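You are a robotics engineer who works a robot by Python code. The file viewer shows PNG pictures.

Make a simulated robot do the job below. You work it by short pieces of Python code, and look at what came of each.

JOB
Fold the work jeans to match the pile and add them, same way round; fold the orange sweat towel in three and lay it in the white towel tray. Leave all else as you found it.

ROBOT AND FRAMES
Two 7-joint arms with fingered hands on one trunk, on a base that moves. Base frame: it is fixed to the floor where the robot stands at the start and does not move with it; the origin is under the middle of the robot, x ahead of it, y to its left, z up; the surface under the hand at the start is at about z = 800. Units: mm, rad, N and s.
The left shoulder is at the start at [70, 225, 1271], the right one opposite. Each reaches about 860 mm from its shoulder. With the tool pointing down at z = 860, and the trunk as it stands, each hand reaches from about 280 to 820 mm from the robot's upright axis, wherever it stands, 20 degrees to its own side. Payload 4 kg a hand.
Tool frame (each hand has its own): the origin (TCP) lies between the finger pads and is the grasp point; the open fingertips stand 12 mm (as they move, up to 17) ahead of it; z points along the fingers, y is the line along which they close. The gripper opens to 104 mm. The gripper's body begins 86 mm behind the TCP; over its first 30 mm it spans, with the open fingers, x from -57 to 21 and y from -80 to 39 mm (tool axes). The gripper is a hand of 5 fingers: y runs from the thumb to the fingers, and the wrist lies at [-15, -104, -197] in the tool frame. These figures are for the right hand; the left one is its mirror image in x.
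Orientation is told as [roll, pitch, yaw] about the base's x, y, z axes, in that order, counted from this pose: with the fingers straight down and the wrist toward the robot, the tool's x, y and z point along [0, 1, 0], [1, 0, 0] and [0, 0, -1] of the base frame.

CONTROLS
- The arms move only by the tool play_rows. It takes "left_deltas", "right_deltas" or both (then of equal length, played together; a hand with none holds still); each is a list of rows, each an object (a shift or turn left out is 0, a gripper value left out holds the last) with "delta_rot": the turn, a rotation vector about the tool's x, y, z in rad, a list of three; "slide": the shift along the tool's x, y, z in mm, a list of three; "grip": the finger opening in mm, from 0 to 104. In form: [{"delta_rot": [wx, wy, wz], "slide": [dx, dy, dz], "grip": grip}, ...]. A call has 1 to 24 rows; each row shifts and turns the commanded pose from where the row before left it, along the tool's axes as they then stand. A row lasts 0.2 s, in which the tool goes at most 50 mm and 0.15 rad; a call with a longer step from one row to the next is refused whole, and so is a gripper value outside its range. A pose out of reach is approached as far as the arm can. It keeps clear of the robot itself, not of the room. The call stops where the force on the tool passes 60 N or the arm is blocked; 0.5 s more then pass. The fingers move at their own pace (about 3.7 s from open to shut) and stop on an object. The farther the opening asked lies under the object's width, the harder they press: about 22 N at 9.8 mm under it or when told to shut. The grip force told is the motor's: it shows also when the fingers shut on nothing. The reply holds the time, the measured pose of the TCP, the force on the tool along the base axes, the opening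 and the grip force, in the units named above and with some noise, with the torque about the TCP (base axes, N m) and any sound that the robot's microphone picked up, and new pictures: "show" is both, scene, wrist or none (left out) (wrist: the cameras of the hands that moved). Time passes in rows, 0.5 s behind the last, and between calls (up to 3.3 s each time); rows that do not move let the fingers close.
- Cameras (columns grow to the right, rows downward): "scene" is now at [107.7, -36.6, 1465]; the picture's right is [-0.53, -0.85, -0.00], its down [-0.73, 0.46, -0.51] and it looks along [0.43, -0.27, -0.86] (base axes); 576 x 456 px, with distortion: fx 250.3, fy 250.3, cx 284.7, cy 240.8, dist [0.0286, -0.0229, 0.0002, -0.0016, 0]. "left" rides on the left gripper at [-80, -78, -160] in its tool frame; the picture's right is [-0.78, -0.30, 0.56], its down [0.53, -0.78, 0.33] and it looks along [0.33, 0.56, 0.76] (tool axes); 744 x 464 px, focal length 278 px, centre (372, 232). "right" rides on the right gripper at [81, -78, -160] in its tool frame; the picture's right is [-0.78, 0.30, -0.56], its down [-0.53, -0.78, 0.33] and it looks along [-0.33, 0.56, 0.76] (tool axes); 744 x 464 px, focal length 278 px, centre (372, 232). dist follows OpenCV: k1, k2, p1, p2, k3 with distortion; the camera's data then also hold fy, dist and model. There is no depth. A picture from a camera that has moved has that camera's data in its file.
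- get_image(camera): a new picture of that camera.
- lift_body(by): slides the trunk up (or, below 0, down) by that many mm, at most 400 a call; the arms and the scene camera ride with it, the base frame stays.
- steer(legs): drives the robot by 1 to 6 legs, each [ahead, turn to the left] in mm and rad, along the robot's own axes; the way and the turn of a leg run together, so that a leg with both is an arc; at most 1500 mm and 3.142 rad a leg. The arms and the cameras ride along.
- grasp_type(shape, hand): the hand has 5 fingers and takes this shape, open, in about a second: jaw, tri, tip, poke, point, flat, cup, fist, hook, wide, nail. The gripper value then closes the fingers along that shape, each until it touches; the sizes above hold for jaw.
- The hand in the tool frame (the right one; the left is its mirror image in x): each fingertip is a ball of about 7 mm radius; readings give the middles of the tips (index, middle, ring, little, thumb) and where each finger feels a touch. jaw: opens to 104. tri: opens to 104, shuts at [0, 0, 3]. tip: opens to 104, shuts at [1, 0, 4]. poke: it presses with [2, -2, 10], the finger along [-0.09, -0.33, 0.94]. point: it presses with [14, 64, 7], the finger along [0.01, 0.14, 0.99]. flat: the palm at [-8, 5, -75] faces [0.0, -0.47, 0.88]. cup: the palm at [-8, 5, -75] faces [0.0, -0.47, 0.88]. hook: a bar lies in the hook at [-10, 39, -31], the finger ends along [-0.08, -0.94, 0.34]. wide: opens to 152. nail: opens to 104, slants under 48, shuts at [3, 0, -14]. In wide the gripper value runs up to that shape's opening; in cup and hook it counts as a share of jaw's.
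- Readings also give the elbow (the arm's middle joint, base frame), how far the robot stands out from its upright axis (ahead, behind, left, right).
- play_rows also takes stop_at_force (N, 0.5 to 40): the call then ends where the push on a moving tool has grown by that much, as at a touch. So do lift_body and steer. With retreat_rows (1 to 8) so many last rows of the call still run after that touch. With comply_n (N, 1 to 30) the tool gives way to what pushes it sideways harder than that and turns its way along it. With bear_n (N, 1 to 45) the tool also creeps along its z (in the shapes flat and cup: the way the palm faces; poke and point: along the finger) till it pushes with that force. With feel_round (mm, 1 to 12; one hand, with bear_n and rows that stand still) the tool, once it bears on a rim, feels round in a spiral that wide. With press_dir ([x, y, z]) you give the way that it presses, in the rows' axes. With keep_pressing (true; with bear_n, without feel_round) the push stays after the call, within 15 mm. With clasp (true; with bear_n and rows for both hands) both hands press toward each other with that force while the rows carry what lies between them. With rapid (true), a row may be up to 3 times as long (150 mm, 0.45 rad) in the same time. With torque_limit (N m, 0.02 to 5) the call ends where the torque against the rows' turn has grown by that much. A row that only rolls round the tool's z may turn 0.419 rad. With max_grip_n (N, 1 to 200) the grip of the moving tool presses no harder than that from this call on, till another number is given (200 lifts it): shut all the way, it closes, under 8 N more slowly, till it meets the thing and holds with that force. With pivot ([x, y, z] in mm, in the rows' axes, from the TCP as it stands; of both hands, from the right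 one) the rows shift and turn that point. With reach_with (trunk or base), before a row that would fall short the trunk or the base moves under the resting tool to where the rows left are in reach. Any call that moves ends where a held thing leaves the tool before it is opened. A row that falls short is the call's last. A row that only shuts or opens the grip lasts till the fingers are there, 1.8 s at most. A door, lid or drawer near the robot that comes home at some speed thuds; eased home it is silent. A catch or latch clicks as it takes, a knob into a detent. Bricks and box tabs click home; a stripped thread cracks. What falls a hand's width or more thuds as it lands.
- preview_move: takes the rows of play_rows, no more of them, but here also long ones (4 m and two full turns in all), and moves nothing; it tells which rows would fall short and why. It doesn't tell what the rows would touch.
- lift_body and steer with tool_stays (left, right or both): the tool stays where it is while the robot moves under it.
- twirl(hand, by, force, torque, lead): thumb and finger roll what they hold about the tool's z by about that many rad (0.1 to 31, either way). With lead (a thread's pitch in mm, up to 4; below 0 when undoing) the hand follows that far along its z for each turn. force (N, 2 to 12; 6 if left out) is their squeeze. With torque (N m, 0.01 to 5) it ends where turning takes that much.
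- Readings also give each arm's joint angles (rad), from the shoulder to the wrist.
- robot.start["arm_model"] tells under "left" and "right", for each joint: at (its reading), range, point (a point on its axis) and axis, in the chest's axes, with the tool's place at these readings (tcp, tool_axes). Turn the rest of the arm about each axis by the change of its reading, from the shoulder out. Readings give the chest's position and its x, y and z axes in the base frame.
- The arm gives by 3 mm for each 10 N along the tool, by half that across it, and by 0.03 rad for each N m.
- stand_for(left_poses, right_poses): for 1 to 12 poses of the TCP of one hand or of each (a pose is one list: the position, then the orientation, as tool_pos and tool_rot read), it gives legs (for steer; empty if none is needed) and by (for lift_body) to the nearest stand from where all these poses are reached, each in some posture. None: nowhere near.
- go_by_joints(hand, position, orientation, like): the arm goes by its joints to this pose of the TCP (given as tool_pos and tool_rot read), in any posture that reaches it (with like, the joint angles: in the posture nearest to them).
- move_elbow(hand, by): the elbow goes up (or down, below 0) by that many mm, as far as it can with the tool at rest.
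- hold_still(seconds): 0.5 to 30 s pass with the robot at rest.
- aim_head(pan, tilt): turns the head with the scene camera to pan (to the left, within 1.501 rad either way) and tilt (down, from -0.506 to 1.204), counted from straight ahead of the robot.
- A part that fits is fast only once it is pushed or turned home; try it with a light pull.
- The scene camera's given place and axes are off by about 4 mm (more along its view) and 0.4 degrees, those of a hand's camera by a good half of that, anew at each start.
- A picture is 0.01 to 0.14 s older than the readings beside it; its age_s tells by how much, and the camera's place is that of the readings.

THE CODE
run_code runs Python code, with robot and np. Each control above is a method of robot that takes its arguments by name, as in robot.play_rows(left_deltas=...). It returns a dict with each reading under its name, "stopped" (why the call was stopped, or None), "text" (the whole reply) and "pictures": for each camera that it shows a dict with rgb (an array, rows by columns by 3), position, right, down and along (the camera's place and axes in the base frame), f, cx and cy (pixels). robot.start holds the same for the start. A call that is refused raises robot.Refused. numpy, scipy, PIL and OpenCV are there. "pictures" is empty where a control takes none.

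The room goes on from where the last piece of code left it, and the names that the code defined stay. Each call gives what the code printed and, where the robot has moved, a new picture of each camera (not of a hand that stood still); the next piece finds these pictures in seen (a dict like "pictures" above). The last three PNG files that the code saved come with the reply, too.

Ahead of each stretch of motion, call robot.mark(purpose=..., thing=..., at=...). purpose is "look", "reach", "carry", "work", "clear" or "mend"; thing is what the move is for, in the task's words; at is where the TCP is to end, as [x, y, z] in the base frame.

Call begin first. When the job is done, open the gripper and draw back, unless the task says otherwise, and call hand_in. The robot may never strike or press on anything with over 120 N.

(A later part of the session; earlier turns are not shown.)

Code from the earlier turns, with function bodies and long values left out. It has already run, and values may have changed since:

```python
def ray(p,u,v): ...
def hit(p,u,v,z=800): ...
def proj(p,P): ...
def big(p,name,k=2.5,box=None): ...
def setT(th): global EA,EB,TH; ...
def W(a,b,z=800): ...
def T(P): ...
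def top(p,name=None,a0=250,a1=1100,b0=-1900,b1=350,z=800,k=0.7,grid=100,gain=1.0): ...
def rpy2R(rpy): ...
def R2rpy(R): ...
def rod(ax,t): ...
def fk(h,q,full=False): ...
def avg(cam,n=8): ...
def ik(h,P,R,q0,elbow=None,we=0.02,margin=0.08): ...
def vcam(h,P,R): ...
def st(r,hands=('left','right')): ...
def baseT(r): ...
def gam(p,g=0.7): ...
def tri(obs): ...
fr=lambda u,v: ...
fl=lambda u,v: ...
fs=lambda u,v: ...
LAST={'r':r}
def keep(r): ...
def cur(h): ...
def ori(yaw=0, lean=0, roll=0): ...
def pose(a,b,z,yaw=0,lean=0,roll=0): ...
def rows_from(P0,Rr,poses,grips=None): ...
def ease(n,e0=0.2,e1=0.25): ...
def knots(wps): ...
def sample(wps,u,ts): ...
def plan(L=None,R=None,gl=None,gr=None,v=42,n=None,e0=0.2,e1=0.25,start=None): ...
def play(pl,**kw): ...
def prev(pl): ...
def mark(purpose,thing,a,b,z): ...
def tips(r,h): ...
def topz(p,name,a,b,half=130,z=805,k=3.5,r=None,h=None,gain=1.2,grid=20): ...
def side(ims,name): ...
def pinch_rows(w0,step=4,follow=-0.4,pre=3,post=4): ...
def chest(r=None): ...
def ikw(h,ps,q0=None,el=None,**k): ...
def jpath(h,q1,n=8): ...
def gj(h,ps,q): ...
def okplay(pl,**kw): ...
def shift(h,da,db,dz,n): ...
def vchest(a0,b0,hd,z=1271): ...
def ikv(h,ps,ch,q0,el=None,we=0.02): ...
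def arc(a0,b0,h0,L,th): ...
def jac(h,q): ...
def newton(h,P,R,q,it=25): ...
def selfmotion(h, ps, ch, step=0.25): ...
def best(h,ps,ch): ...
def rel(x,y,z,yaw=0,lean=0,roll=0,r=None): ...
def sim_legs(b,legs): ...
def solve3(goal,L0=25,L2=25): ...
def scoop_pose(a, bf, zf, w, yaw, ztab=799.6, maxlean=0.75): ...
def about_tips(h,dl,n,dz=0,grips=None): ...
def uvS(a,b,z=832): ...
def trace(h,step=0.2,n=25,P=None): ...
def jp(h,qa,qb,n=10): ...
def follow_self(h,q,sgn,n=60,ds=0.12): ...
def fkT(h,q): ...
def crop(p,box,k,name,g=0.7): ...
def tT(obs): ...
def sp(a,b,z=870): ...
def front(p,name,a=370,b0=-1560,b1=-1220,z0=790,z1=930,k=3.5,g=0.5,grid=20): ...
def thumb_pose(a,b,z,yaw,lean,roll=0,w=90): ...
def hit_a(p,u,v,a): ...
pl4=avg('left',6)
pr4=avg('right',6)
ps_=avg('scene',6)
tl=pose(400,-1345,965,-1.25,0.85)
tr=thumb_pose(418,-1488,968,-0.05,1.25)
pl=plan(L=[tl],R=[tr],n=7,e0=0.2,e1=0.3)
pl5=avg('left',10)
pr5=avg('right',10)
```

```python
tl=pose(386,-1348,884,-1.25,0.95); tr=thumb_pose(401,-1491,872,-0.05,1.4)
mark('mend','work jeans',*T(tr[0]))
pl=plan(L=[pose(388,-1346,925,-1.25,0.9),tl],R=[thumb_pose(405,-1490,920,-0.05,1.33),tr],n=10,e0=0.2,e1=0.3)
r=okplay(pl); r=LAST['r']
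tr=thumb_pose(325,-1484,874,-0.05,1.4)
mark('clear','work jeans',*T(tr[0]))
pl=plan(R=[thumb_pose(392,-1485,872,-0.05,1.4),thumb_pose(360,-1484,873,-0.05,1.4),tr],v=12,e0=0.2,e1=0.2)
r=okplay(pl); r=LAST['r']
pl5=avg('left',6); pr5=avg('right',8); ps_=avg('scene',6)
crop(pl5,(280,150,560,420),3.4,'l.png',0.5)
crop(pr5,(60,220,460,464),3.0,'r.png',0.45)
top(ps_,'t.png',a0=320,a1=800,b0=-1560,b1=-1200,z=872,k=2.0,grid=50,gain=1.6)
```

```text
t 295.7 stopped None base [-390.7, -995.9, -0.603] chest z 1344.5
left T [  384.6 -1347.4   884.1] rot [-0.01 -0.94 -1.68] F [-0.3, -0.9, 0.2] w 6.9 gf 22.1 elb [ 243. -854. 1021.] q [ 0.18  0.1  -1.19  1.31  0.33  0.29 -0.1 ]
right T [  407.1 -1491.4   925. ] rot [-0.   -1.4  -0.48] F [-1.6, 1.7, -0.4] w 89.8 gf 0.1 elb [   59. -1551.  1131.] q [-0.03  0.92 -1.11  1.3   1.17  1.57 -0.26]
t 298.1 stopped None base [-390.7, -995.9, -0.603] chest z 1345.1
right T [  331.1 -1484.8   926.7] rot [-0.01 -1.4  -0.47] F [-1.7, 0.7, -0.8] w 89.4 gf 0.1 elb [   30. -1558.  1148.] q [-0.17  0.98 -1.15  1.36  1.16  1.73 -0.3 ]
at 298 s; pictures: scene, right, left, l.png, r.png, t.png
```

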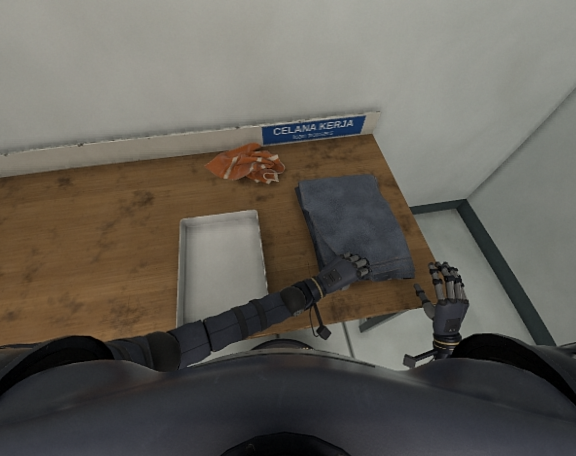

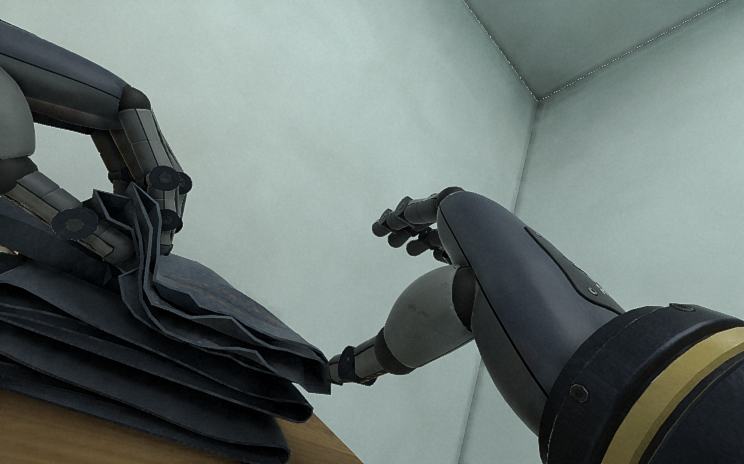

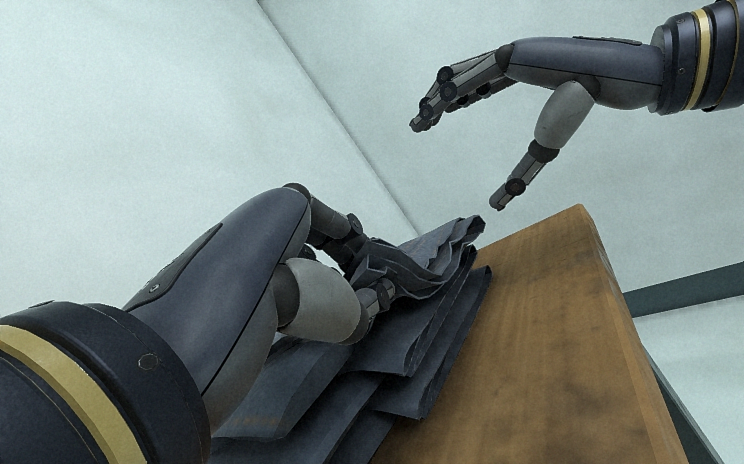

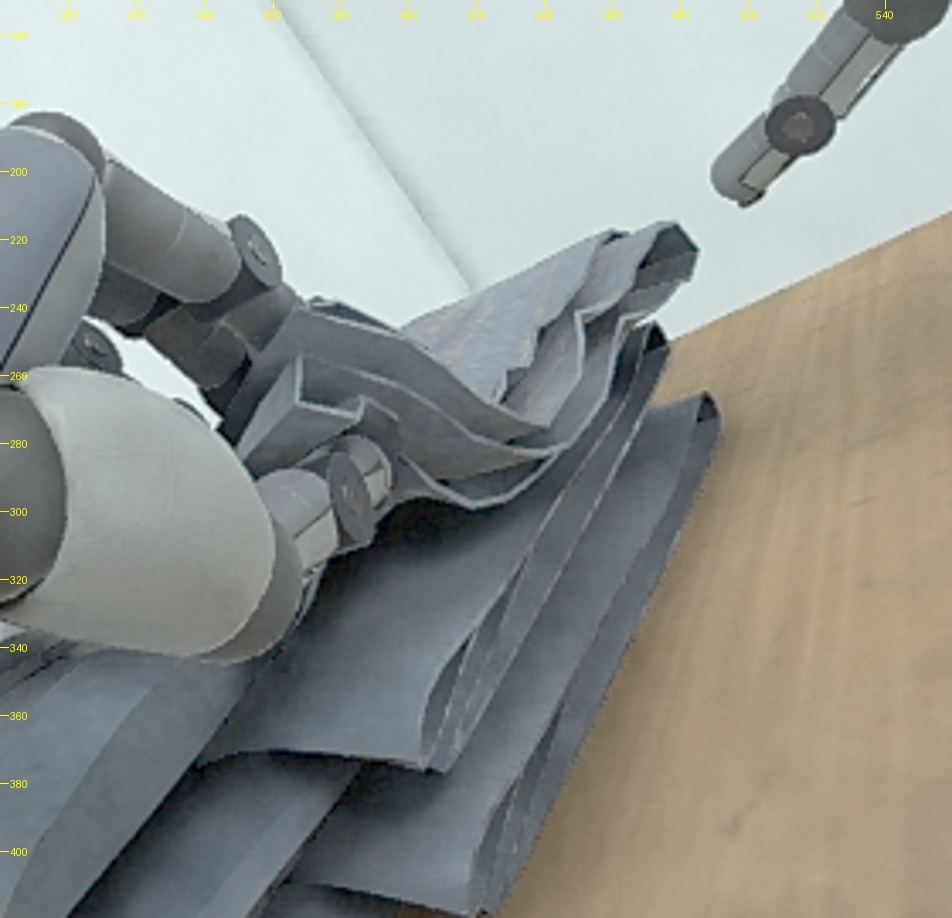

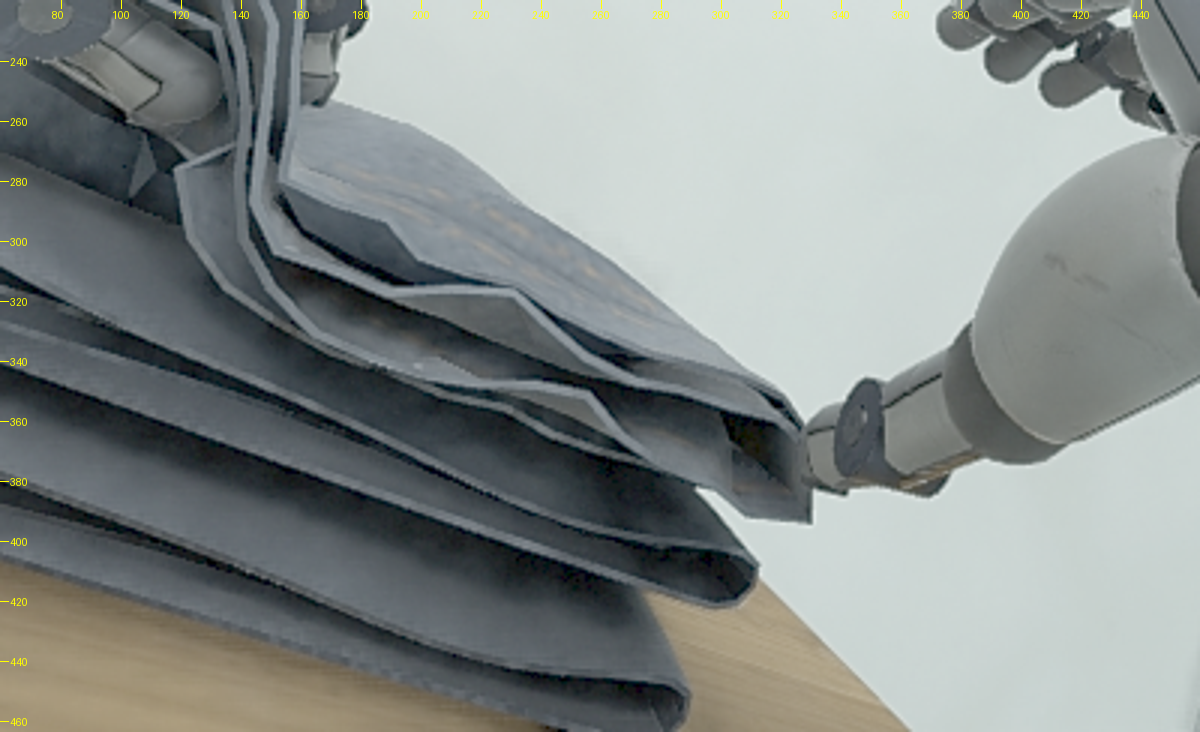

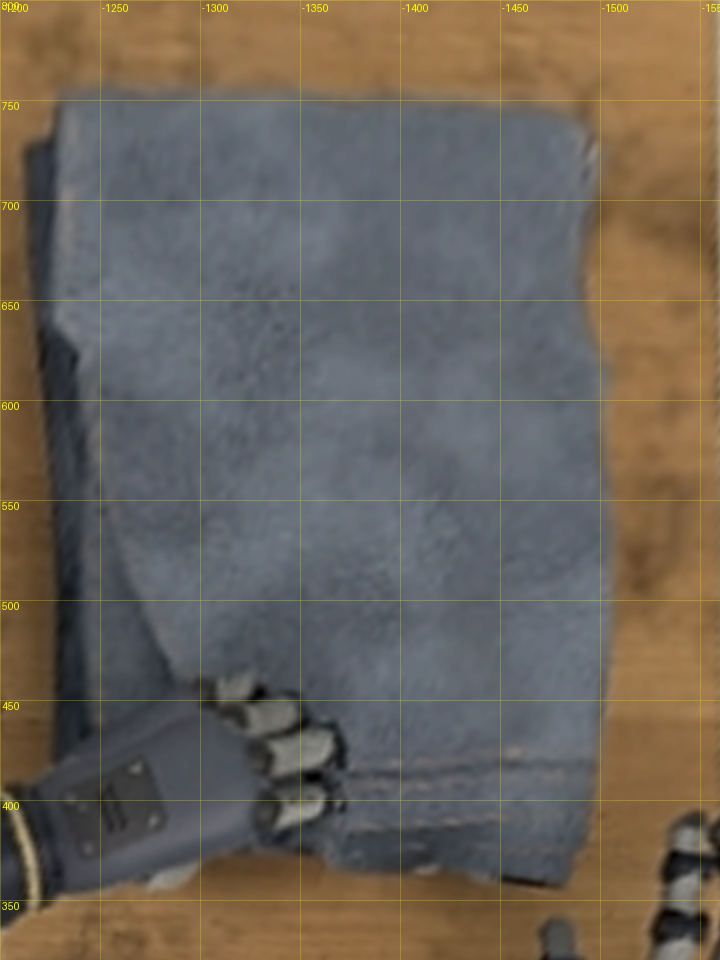

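```python
mark('clear','work jeans',365,-1215,935)
ways=[pose(379,-1335,888,-1.25,0.55),pose(373,-1318,890,-1.25,0.15)]
pl=plan(L=ways,n=9,e0=0.15,e1=0.02)
for i,rw in enumerate(pl['left_deltas']): rw['grip']=float(7+(52-7)*min(1,(i+1)/8))
pl2=plan(L=[pose(372,-1285,889,-1.25,0.05),pose(370,-1255,895,-1.2,0.05),pose(365,-1215,935,-1.1,0.1)],v=14,e0=0.02,e1=0.3,start={'left':ways[-1]}) if False else None
r=okplay(pl); r=LAST['r']
pl=plan(L=[pose(372,-1285,889,-1.25,0.05),pose(370,-1255,895,-1.2,0.05),pose(365,-1200,935,-1.1,0.1)],v=16,e0=0.05,e1=0.3)
r=okplay(pl); r=LAST['r']
pl5=avg('left',6); pr5=avg('right',8); ps_=avg('scene',6)
front(pr5,'f.png',a=368)
top(ps_,'t.png',a0=320,a1=800,b0=-1560,b1=-1200,z=872,k=2.0,grid=50,gain=1.6)
```

```text
t 300.2 stopped None base [-390.7, -995.9, -0.603] chest z 1344.7
left T [  373.6 -1317.5   890. ] rot [ 0.   -0.16 -1.68] F [0.8, -1.3, -0.6] w 51.8 gf 0.0 elb [ 238. -897. 1023.] q [ 0.19 -0.03 -1.04  1.66  0.16 -0.98 -0.02]
t 302.8 stopped None base [-390.7, -995.9, -0.603] chest z 1344.7
left T [  364.5 -1199.9   934.8] rot [-0.   -0.09 -1.53] F [-0.4, -0.7, -1.0] w 51.8 gf 0.0 elb [ 210. -813. 1019.] q [ 0.05  0.2  -0.95  2.11  0.12 -1.23  0.09]
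at 303 s; pictures: scene, left, f.png, t.png
```

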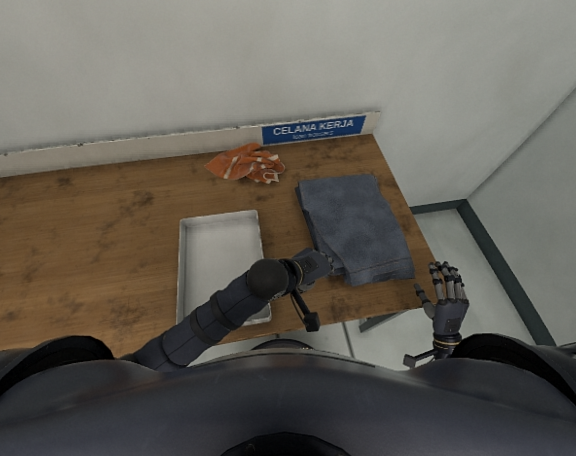

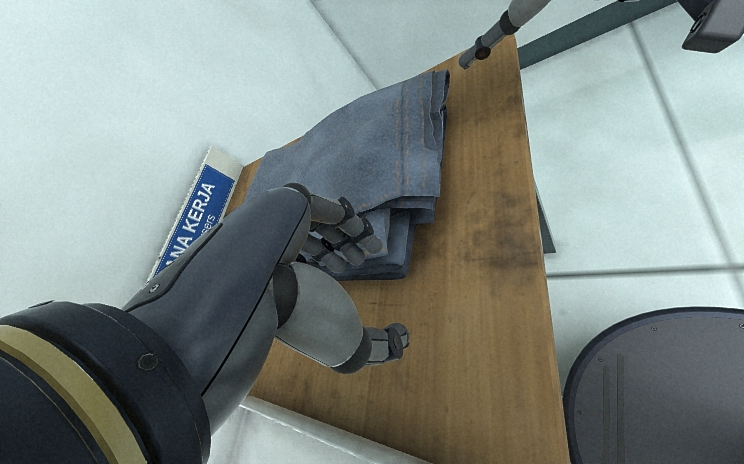

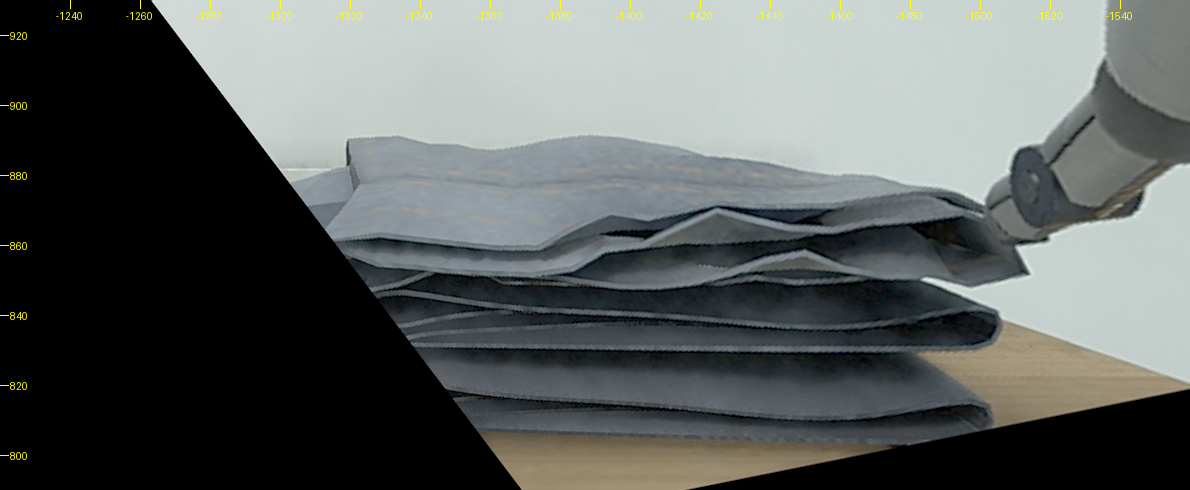

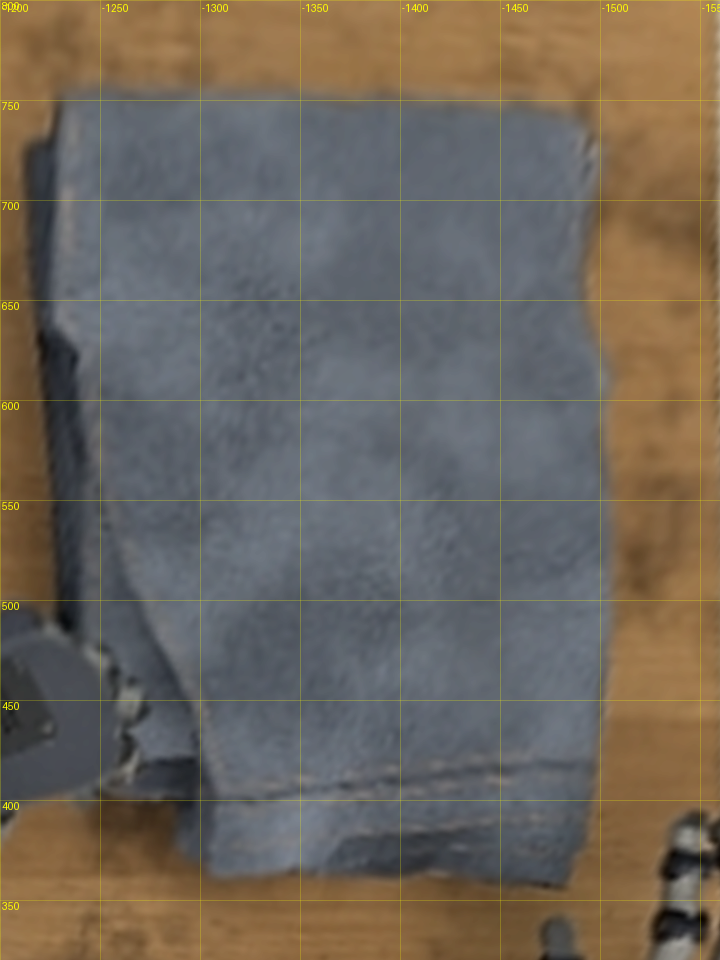

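```python
r=LAST['r']; print(baseT(r))
legs=solve3((190,-590,0.0)); print(legs)
for z in (1344,1300,1271,1230):
    chv=vchest(190,-590,0,z)
    print(z,[ (np.round(best('right',pose(945,-925,815,yw,ln),chv)[0],2), np.round(best('right',pose(945,-925,815,yw,ln),chv)[1],2)) if best('right',pose(945,-925,815,yw,ln),chv) else None for yw,ln in ((0,0),(-0.8,0))])
pl=plan(L=[pose(430,-1050,990,-0.7,0.1),rel(440,260,1010,0,0.1)],R=[pose(350,-1470,985,-0.1,0.95),pose(430,-1430,1020,-0.15,0.45),rel(500,-260,1020,0,0.1)],v=36); prev(pl)
```

```text
(np.float64(63.23277004360036), np.float64(-1067.9255202459642), -0.16999999999999998)
[[25.0, 1.543], [459.5, 0.0], [25.0, -1.373]]
Traceback (most recent call last):
  File "code123", line 6, in <module>
    print(z,[ (np.round(best('right',pose(945,-925,815,yw,ln),chv)[0],2), np.round(best('right',pose(945,-925,815,yw,ln),chv)[1],2)) if best('right',pose(945,-925,815,yw,ln),chv) else None for yw,ln in ((0,0),(-0.8,0))])
                                                                          ~~~~~~~~^^^^^^^^^^^^^^^^^^^^^^^^^^^^^^^^^^^^^^^^^^^^^^^^^
TypeError: unsupported operand type(s) for *: 'NoneType' and 'float'
at 303 s; pictures: none, as the robot has not moved
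```

```python
def wd(h,ps,ch):
    P,R=ps; sx=-15 if h=='right' else 15
    w=P+R@np.array([sx,-104,-197.])
    s=ch[0]+ch[1]@np.array([70,-225 if h=='right' else 225,0.])
    return np.linalg.norm(w-s)
print('now',wd('left',cur('left'),chest()), 'straight', np.linalg.norm(fk('right',np.array([0,0,0,0.04,0,0,0]),True)[2][5]-[70,-225,0]))
for z in (1344,1300,1271,1230):
    chv=vchest(190,-590,0,z)
    print(z,[round(wd('right',pose(945,-925,815,yw,ln),chv)) for yw,ln in ((0,0),(0,0.3),(-0.8,0),(-0.8,0.3))])
pl=plan(L=[pose(430,-1050,990,-0.7,0.1),rel(440,260,1010,0,0.1)],R=[pose(350,-1470,985,-0.1,0.95),pose(430,-1430,1020,-0.15,0.45),rel(500,-260,1020,0,0.1)],v=36); prev(pl)
top(ps_,'t.png',a0=780,a1=1060,b0=-1260,b1=-860,z=812,k=3,grid=50,gain=1.5)
```

```text
now 351.1615214801124 straight 640.7381564520746
1344 [681, 657, 689, 676]
1300 [660, 633, 669, 653]
1271 [648, 619, 657, 639]
1230 [633, 600, 642, 620]
13 rows: every row is in reach
left fingertips at the last pose, as now bent (base frame): [[143.0, -1055.0, 1008.0], [152.0, -1041.0, 1008.0], [162.0, -1028.0, 1012.0], [172.0, -1015.0, 1024.0], [91.0, -1012.0, 1002.0]]
right fingertips at the last pose, as now bent (base frame): [[-81.0, -1519.0, 1022.0], [-90.0, -1533.0, 1022.0], [-99.0, -1547.0, 1025.0], [-111.0, -1557.0, 1042.0], [-170.0, -1464.0, 1012.0]]
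at 303 s; pictures: scene, t.png
```

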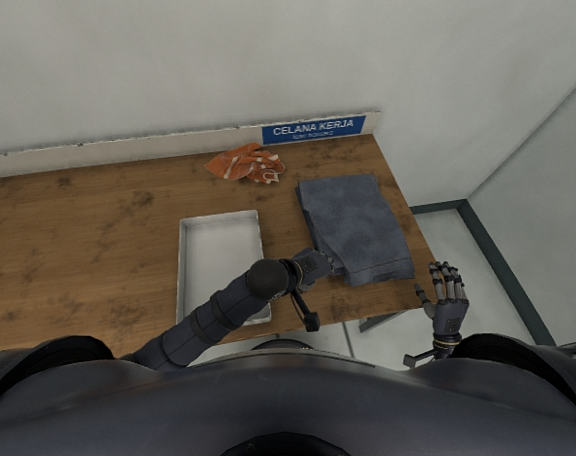

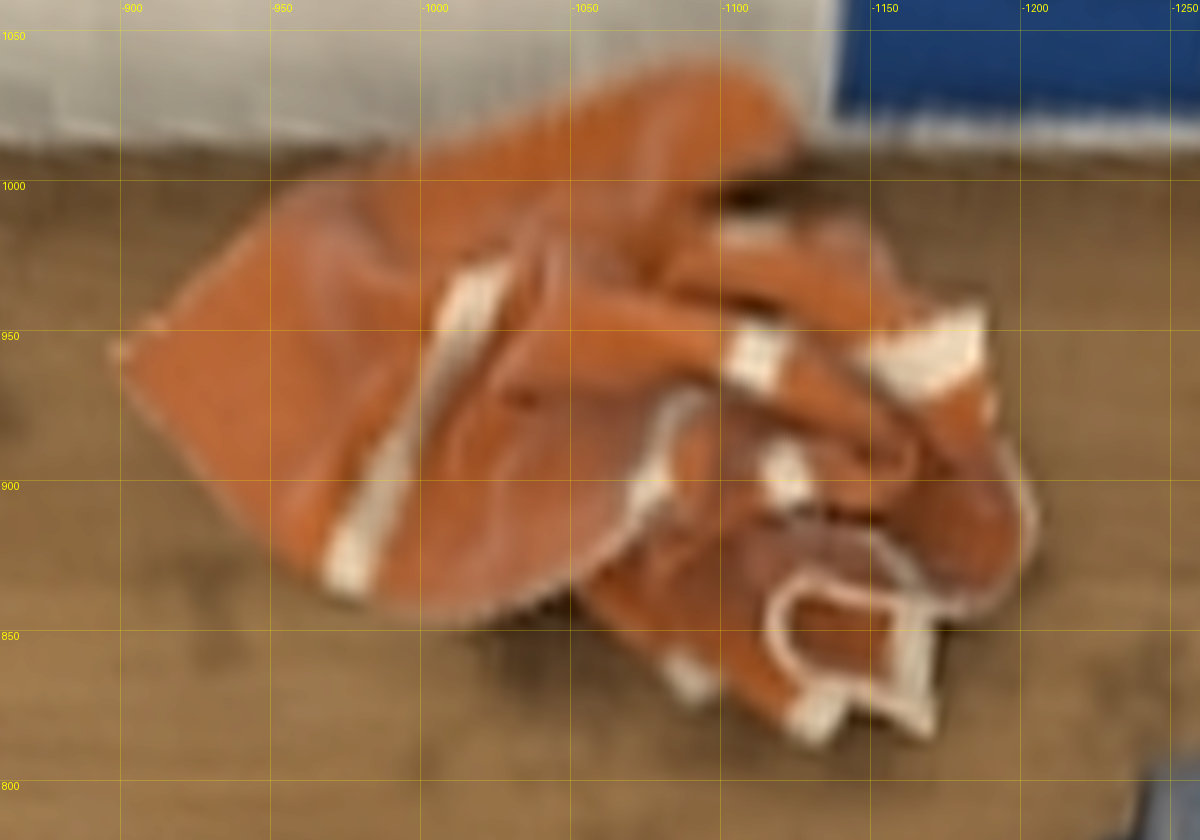

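```python
for base in [(205,-1100,-0.25),(208,-1085,-0.05)]:
  for z in (1270,1230):
    chv=vchest(*base,z)
    for yw in (0.8,0.4,-0.8):
        tg=pose(948,-940,815,yw,0); o=best('left',tg,chv)
        print(base,z,yw,round(wd('left',tg,chv)),o[0] and round(o[0],2), None if o[1] is None else o[1].round(2), None if o[1] is None else o[2].round(0))
```

```text
(205, -1100, -0.25) 1270 0.8 604 0.77 [ 1.15  0.44 -1.62  0.81  0.73 -1.17  1.75] [ 629. -849. 1143.]
(205, -1100, -0.25) 1270 0.4 582 0.96 [ 1.07  0.59 -1.49  0.99  0.62 -0.97  1.43] [ 614. -801. 1135.]
(205, -1100, -0.25) 1270 -0.8 616 0.66 [ 1.12  0.63 -1.58  0.69  2.08 -0.59 -0.85] [ 615. -788. 1149.]
(205, -1100, -0.25) 1230 0.8 588 0.78 [ 1.29  0.5  -1.79  0.95  0.87 -1.2   1.81] [ 640. -833. 1142.]
(205, -1100, -0.25) 1230 0.4 566 0.95 [ 1.13  0.64 -1.49  1.11  0.65 -1.06  1.42] [ 616. -784. 1114.]
(205, -1100, -0.25) 1230 -0.8 601 0.81 [ 1.19  0.72 -1.59  0.85  1.96 -0.61 -0.69] [ 614. -764. 1132.]
(208, -1085, -0.05) 1270 0.8 646 -9 None None
(208, -1085, -0.05) 1270 0.4 623 0.58 [ 1.12  0.17 -1.5   0.61  0.65 -0.89  1.26] [ 587. -841. 1128.]
(208, -1085, -0.05) 1270 -0.8 651 -9 None None
(208, -1085, -0.05) 1230 0.8 631 0.44 [ 1.26  0.05 -1.78  0.48  0.92 -1.11  1.6 ] [ 602. -883. 1125.]
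(208, -1085, -0.05) 1230 0.4 607 0.66 [ 1.17  0.25 -1.49  0.78  0.66 -1.    1.28] [ 591. -815. 1105.]
(208, -1085, -0.05) 1230 -0.8 636 0.36 [ 1.05  0.15 -0.48  0.4   1.   -0.95 -0.92] [ 584. -838. 1083.]
at 303 s; pictures: none, as the robot has not moved
```

```python
mark('reach','orange sweat towel',860,-965,930)
pl=plan(L=[pose(450,-1090,990,-0.6,0.1),pose(600,-950,1010,0.1,0.1),rel(600,295,1004,0.8,0.05)],R=[pose(350,-1470,985,-0.1,0.95),pose(420,-1430,1040,-0.1,0.45),rel(470,-250,1075,0.1,0.15)],gl=60,gr=70,v=38)
r=okplay(pl)
r=keep(robot.steer(legs=[[146,-0.08]])); print(baseT(r),r['stopped'])
r=keep(robot.lift_body(by=-74)); st(r)
pl6=avg('left',8); ps_=avg('scene',6)
crop(pl6,(300,40,640,330),3.4,'l.png',0.8)
top(pl6,'t.png',a0=780,a1=1060,b0=-1260,b1=-860,z=806,k=3,grid=20,gain=1.2)
```

```text
t 308.6 stopped None base [-390.7, -995.9, -0.603] chest z 1344.4
left T [ 703.9 -877.8 1003.5] rot [-0.01 -0.05  0.2 ] F [0.5, -1.1, -2.0] w 58.1 gf 0.1 elb [ 343. -824. 1063.] q [ 0.46  0.2  -0.21  1.67 -0.28 -1.66  0.87]
right T [  484.  -1393.8  1076.1] rot [-0.   -0.15 -0.51] F [-0.3, 0.2, 1.5] w 71.9 gf 0.1 elb [  118. -1479.  1066.] q [ 0.1   0.55 -0.06  2.35  0.43 -1.53  0.35]
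(np.float64(206.89116556798388), np.float64(-1100.3384095858514), -0.25200000000000006) None
t 311.6 stopped None base [-273.9, -1085.6, -0.686] chest z 1270.5
left T [ 858.1 -959.1  930.6] rot [-0.01 -0.05  0.12] F [-0.1, -0.9, -1.4] w 58.1 gf 0.1 elb [ 503. -876.  988.] q [ 0.46  0.2  -0.21  1.67 -0.28 -1.66  0.87]
right T [  598.1 -1455.9  1003.5] rot [-0.   -0.16 -0.59] F [-0.4, 0.1, 1.6] w 71.9 gf 0.0 elb [  226. -1511.   992.] q [ 0.1   0.55 -0.05  2.36  0.43 -1.53  0.35]
at 312 s; pictures: scene, right, left, l.png, t.png
```

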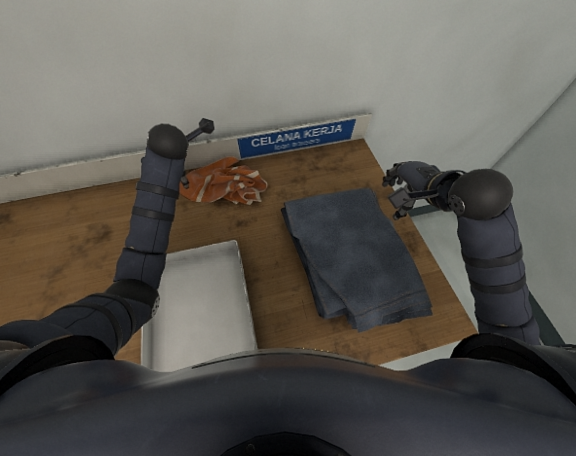

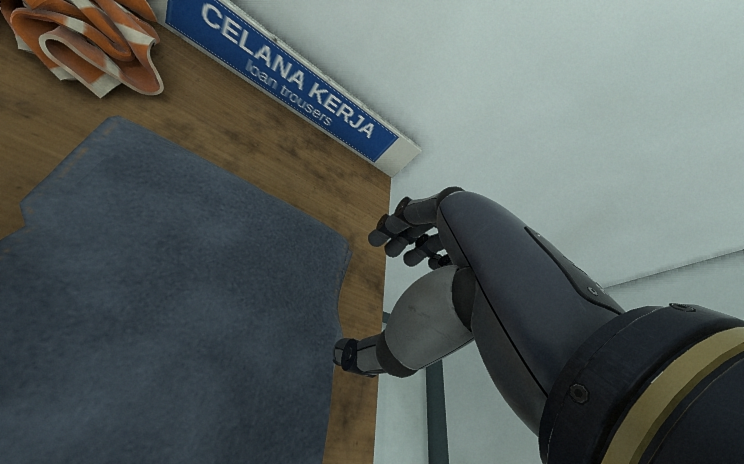

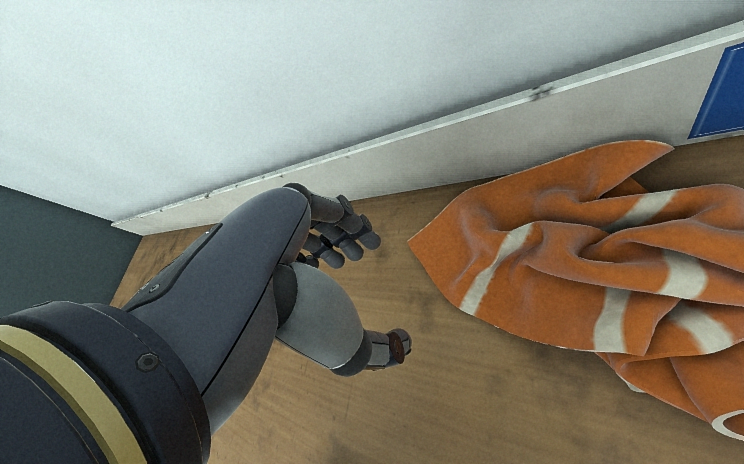

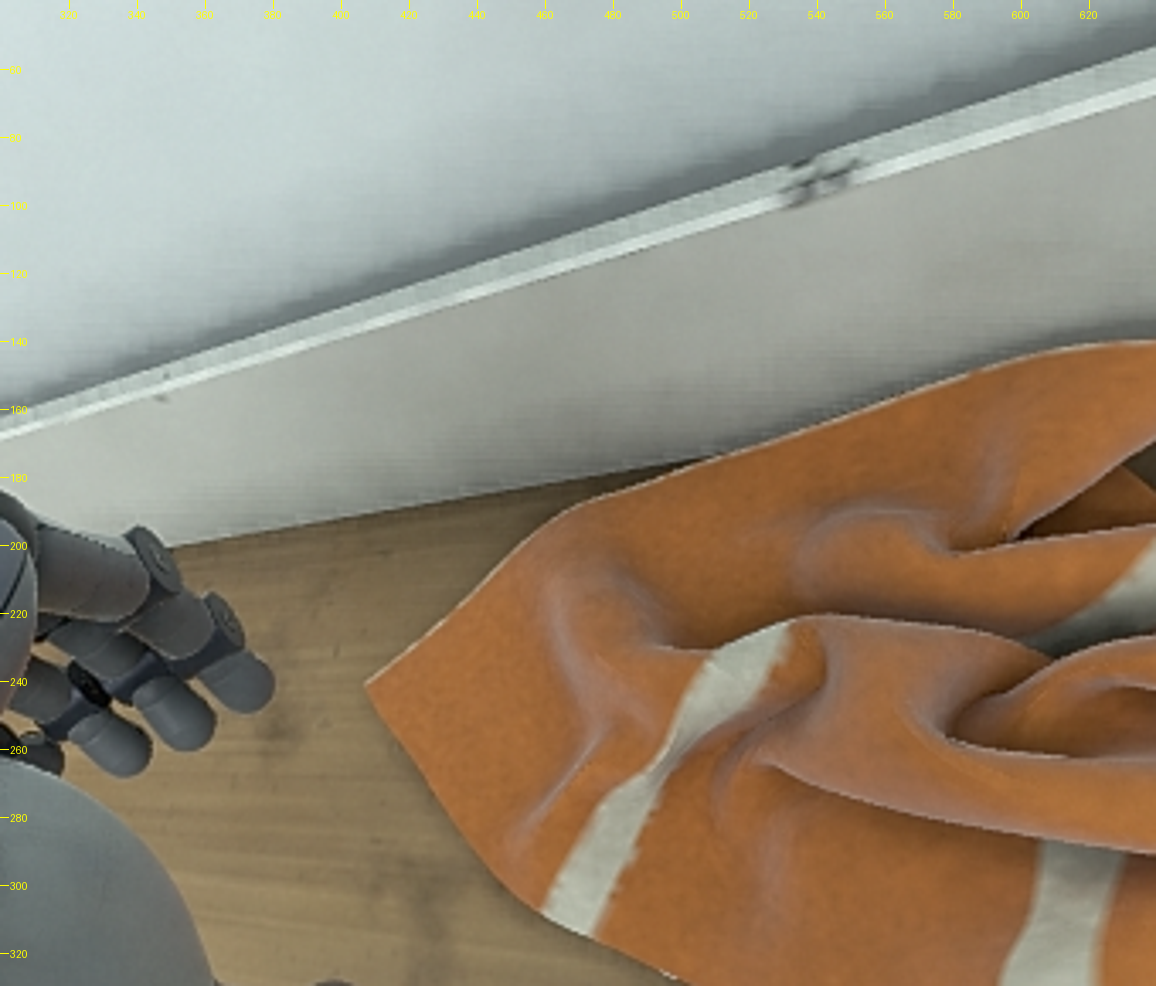

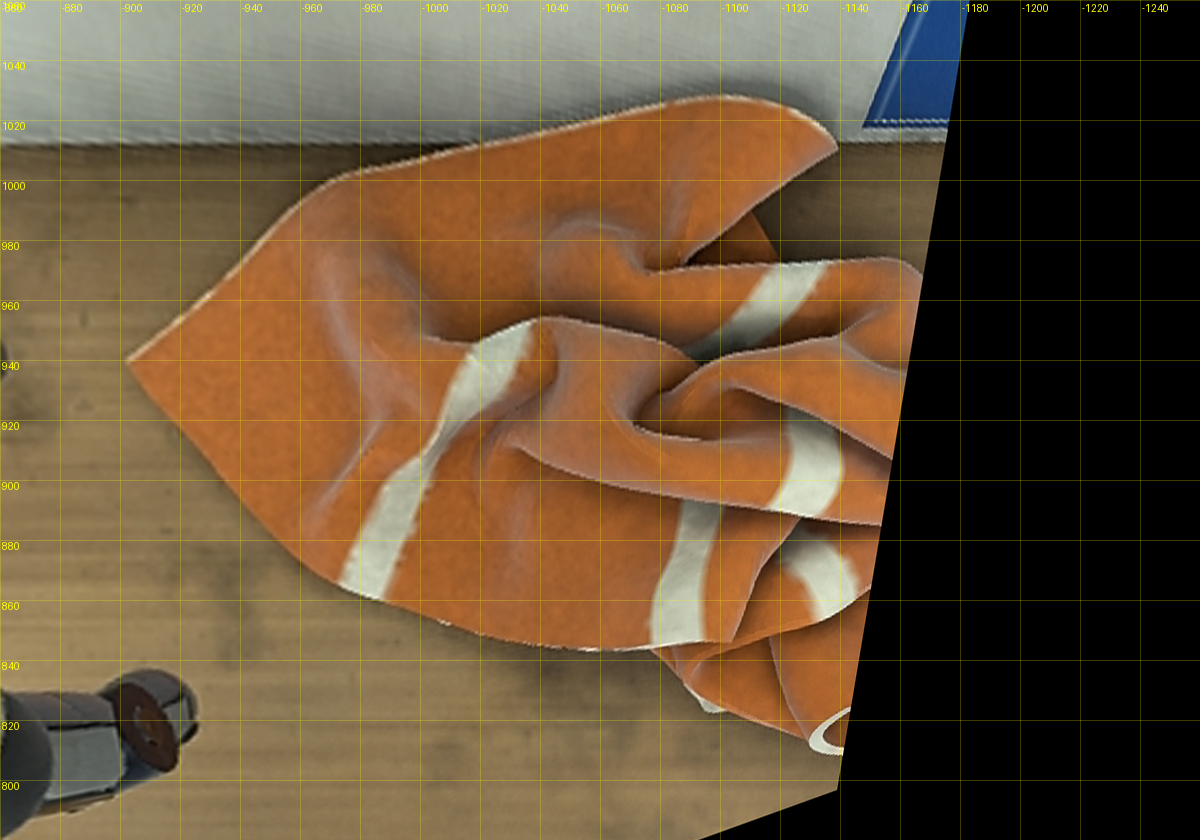

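```python
mark('reach','orange sweat towel',949.5,-941.5,815)
pl=plan(L=[pose(925,-948,885,0.68,0.02),pose(948,-942,845,0.72,0),pose(949.5,-941.5,821,0.72,0)],gl=44,v=26,e0=0.2,e1=0.4)
r=okplay(pl)
pl6=avg('left',3); topz(pl6,'t.png',950,-950,half=90,z=804,k=5,r=LAST['r'],h='left')
```

```text
t 313.8 stopped None base [-273.9, -1085.6, -0.686] chest z 1270.4
left T [ 949.8 -941.   820.3] rot [0.   0.   0.28] F [-0.4, -1.4, 0.3] w 44.9 gf 0.0 elb [ 569. -897. 1040.] q [ 0.72  0.19 -0.31  0.89 -0.24 -1.27  1.16]
at 314 s; pictures: scene, left, t.png
```

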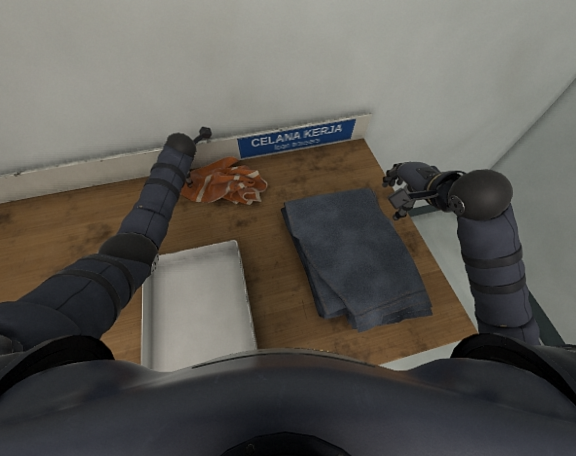

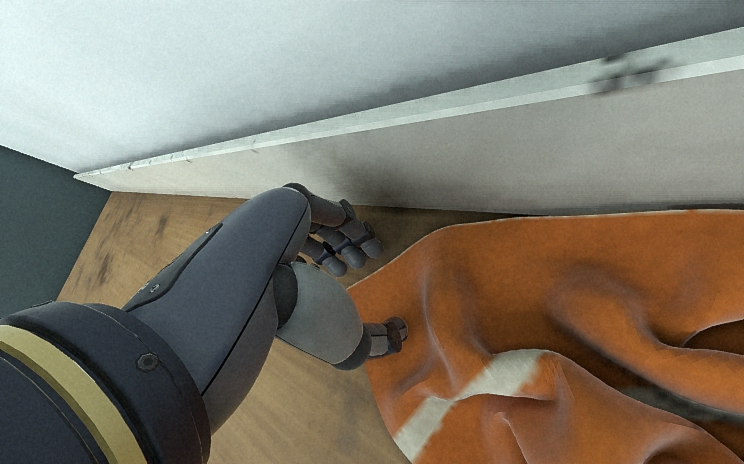

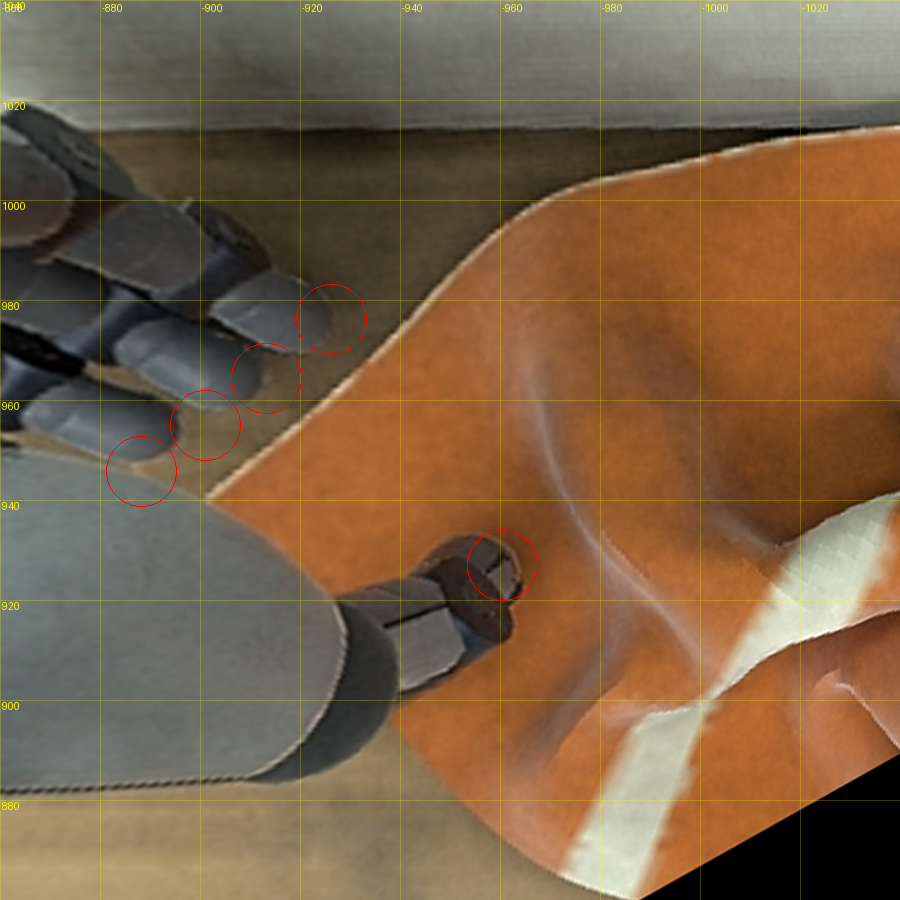

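```python
r=play({'left_deltas':pinch_rows(44,follow=-0.3)},bear_n=7); r=LAST['r']; print(r['left_fingertips'])
mark('carry','orange sweat towel',900,-945,900)
r=okplay(plan(L=[pose(935,-947,845,0.7,0.05),pose(900,-945,900,0.55,0.2)],v=20,e0=0.3,e1=0.2))
pl6=avg('left',3); crop(pl6,(230,150,600,464),3,'l.png',0.8)
```

```text
t 317.5 stopped None base [-273.9, -1085.6, -0.686] chest z 1270.4
left T [ 943.  -948.1  811.8] rot [-0.   -0.01  0.28] F [1.7, 2.0, 8.4] w 9.6 gf 22.6 elb [ 563. -900. 1034.] q [ 0.7   0.18 -0.31  0.89 -0.26 -1.26  1.19]
[[-7.7, 13.9, 3.6], [11.3, 12.7, 2.6], [26.9, 5.8, -0.3], [43.4, 8.3, -11.9], [-2.1, -2.6, -1.7]]
t 319.4 stopped None base [-273.9, -1085.6, -0.686] chest z 1270.4
left T [ 899.  -944.5  894.5] rot [ 0.   -0.19  0.12] F [1.5, -1.2, -1.8] w 5.0 gf 21.9 elb [ 514. -849.  998.] q [ 0.48  0.3  -0.35  1.5  -0.31 -1.46  1.06]
at 320 s; pictures: scene, left, l.png
```

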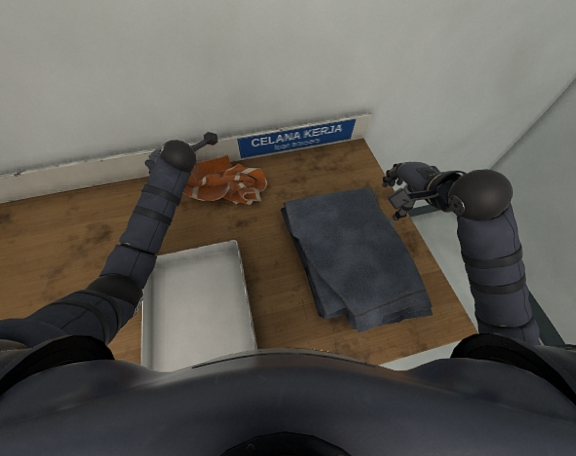

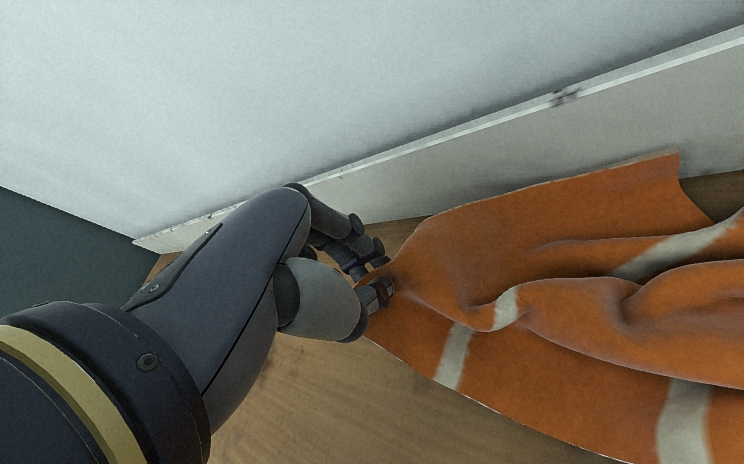

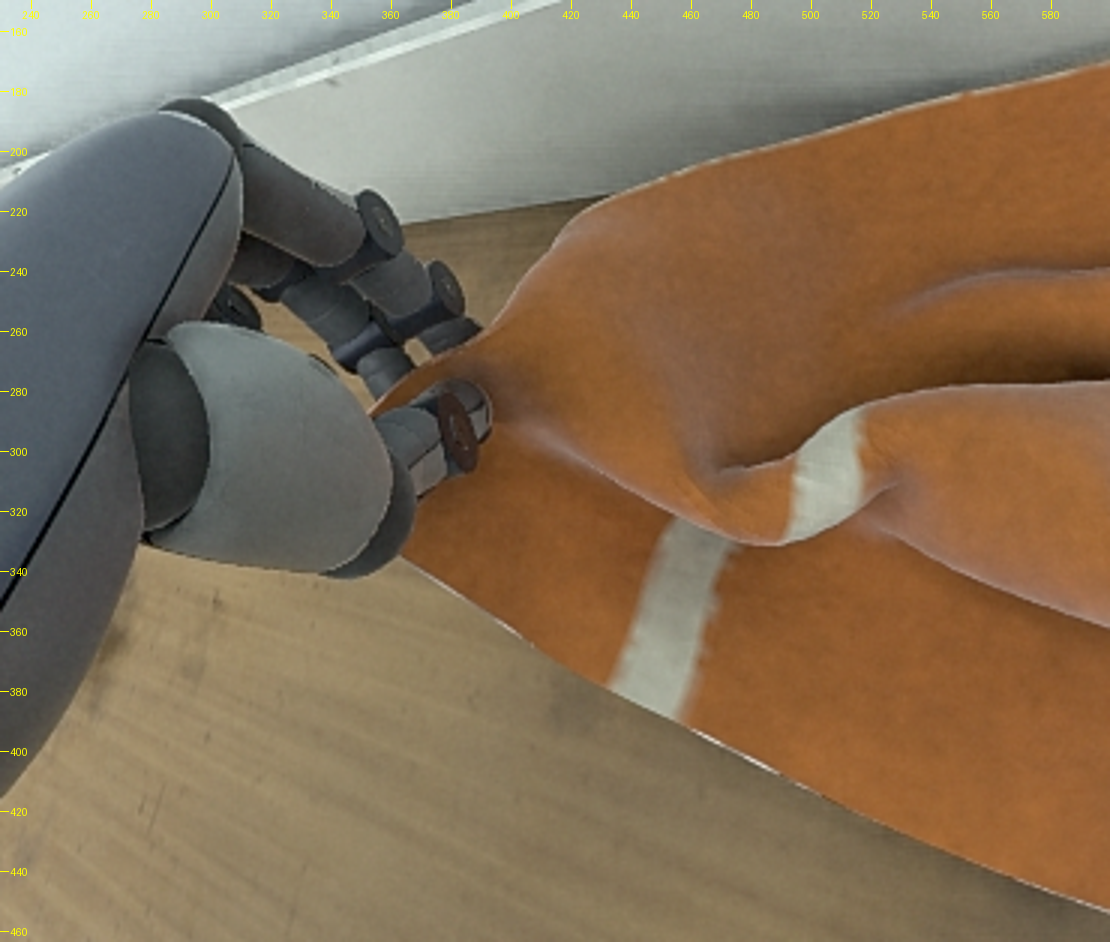

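```python
ps_=avg('scene',8); pl6=avg('left',6); pr6=avg('right',3)
crop(ps_,(160,130,290,220),8,'s.png',0.75)
crop(pl6,(480,100,744,330),4,'l.png',0.8)
print(tT([(pl6,679,152),(ps_,229,156)]))
print(hit_a(pl6,679,152,1010),hit_a(pl6,679,152,1000))
```

```text
(array([ 1004., -1104.,   844.]), [1.0, 0.1])
[ 1010.   -1105.27   836.98] [ 1000.   -1103.02   849.52]
at 320 s; pictures: s.png, l.png
```

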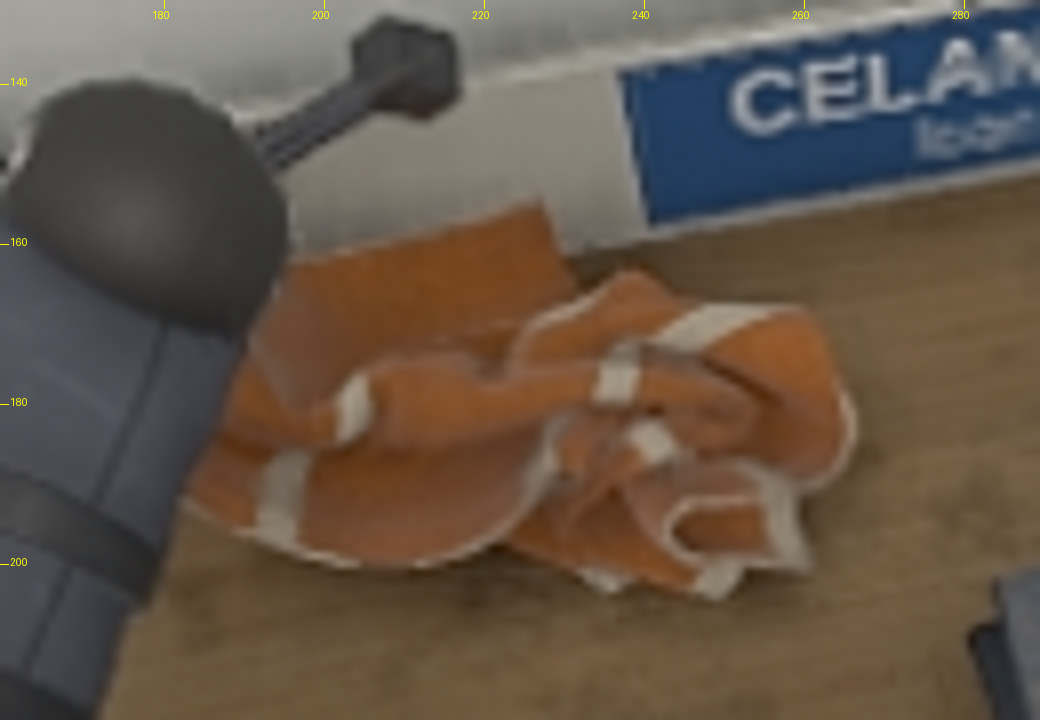

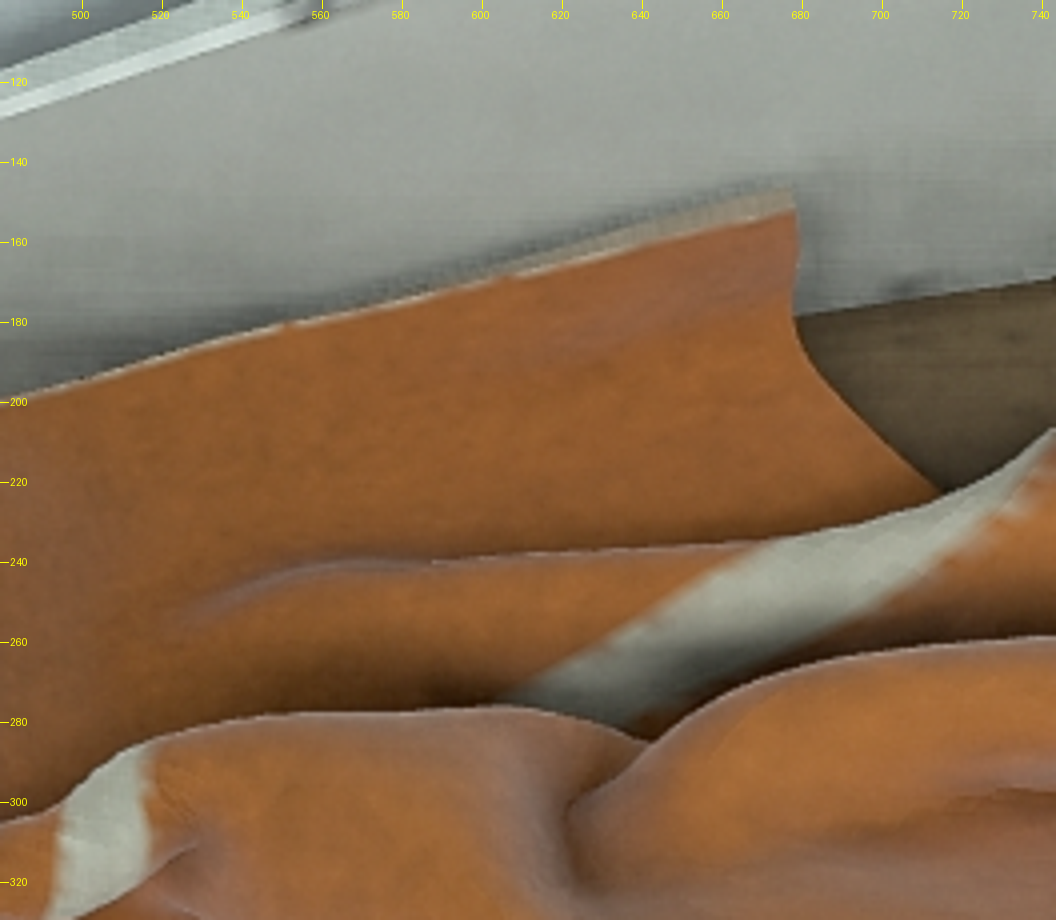

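```python
mark('carry','orange sweat towel',810,-960,1260)
pl=plan(L=[pose(860,-955,1020,0.3,0.35),pose(825,-960,1150,0.1,0.5),pose(810,-960,1260,0.0,0.6)],R=[pose(640,-1350,1020,0.0,0.15,0.0),pose(700,-1260,1040,0.0,0.15,0.0)],v=30,e0=0.2,e1=0.35)
print([T(x).round(2) for x in pose(0,0,0,0,0,0.7)[1].T])
r=okplay(pl); r=keep(robot.hold_still(seconds=1.0))
ps_=avg('scene',6); pl6=avg('left',4); pr6=avg('right',4)
crop(ps_,(110,40,330,250),5,'s.png',0.75)
```

```text
[array([0.  , 0.76, 0.64]), array([1., 0., 0.]), array([-0.  ,  0.64, -0.76])]
t 323.8 stopped None base [-273.9, -1085.6, -0.686] chest z 1270.6
left T [ 810.8 -959.7 1259.8] rot [-0.   -0.59 -0.43] F [-0.4, -0.6, -2.0] w 3.0 gf 22.5 elb [ 591. -795. 1093.] q [ 0.84  0.53 -0.21  2.29  0.18 -1.85  0.53]
right T [  699.7 -1259.3  1039.9] rot [-0.   -0.15 -0.44] F [-1.7, 0.0, 0.8] w 71.9 gf 0.0 elb [  402. -1438.  1014.] q [ 0.61  0.21 -0.68  2.1   0.19 -1.72  0.57]
at 326 s; pictures: scene, right, left, s.png
```

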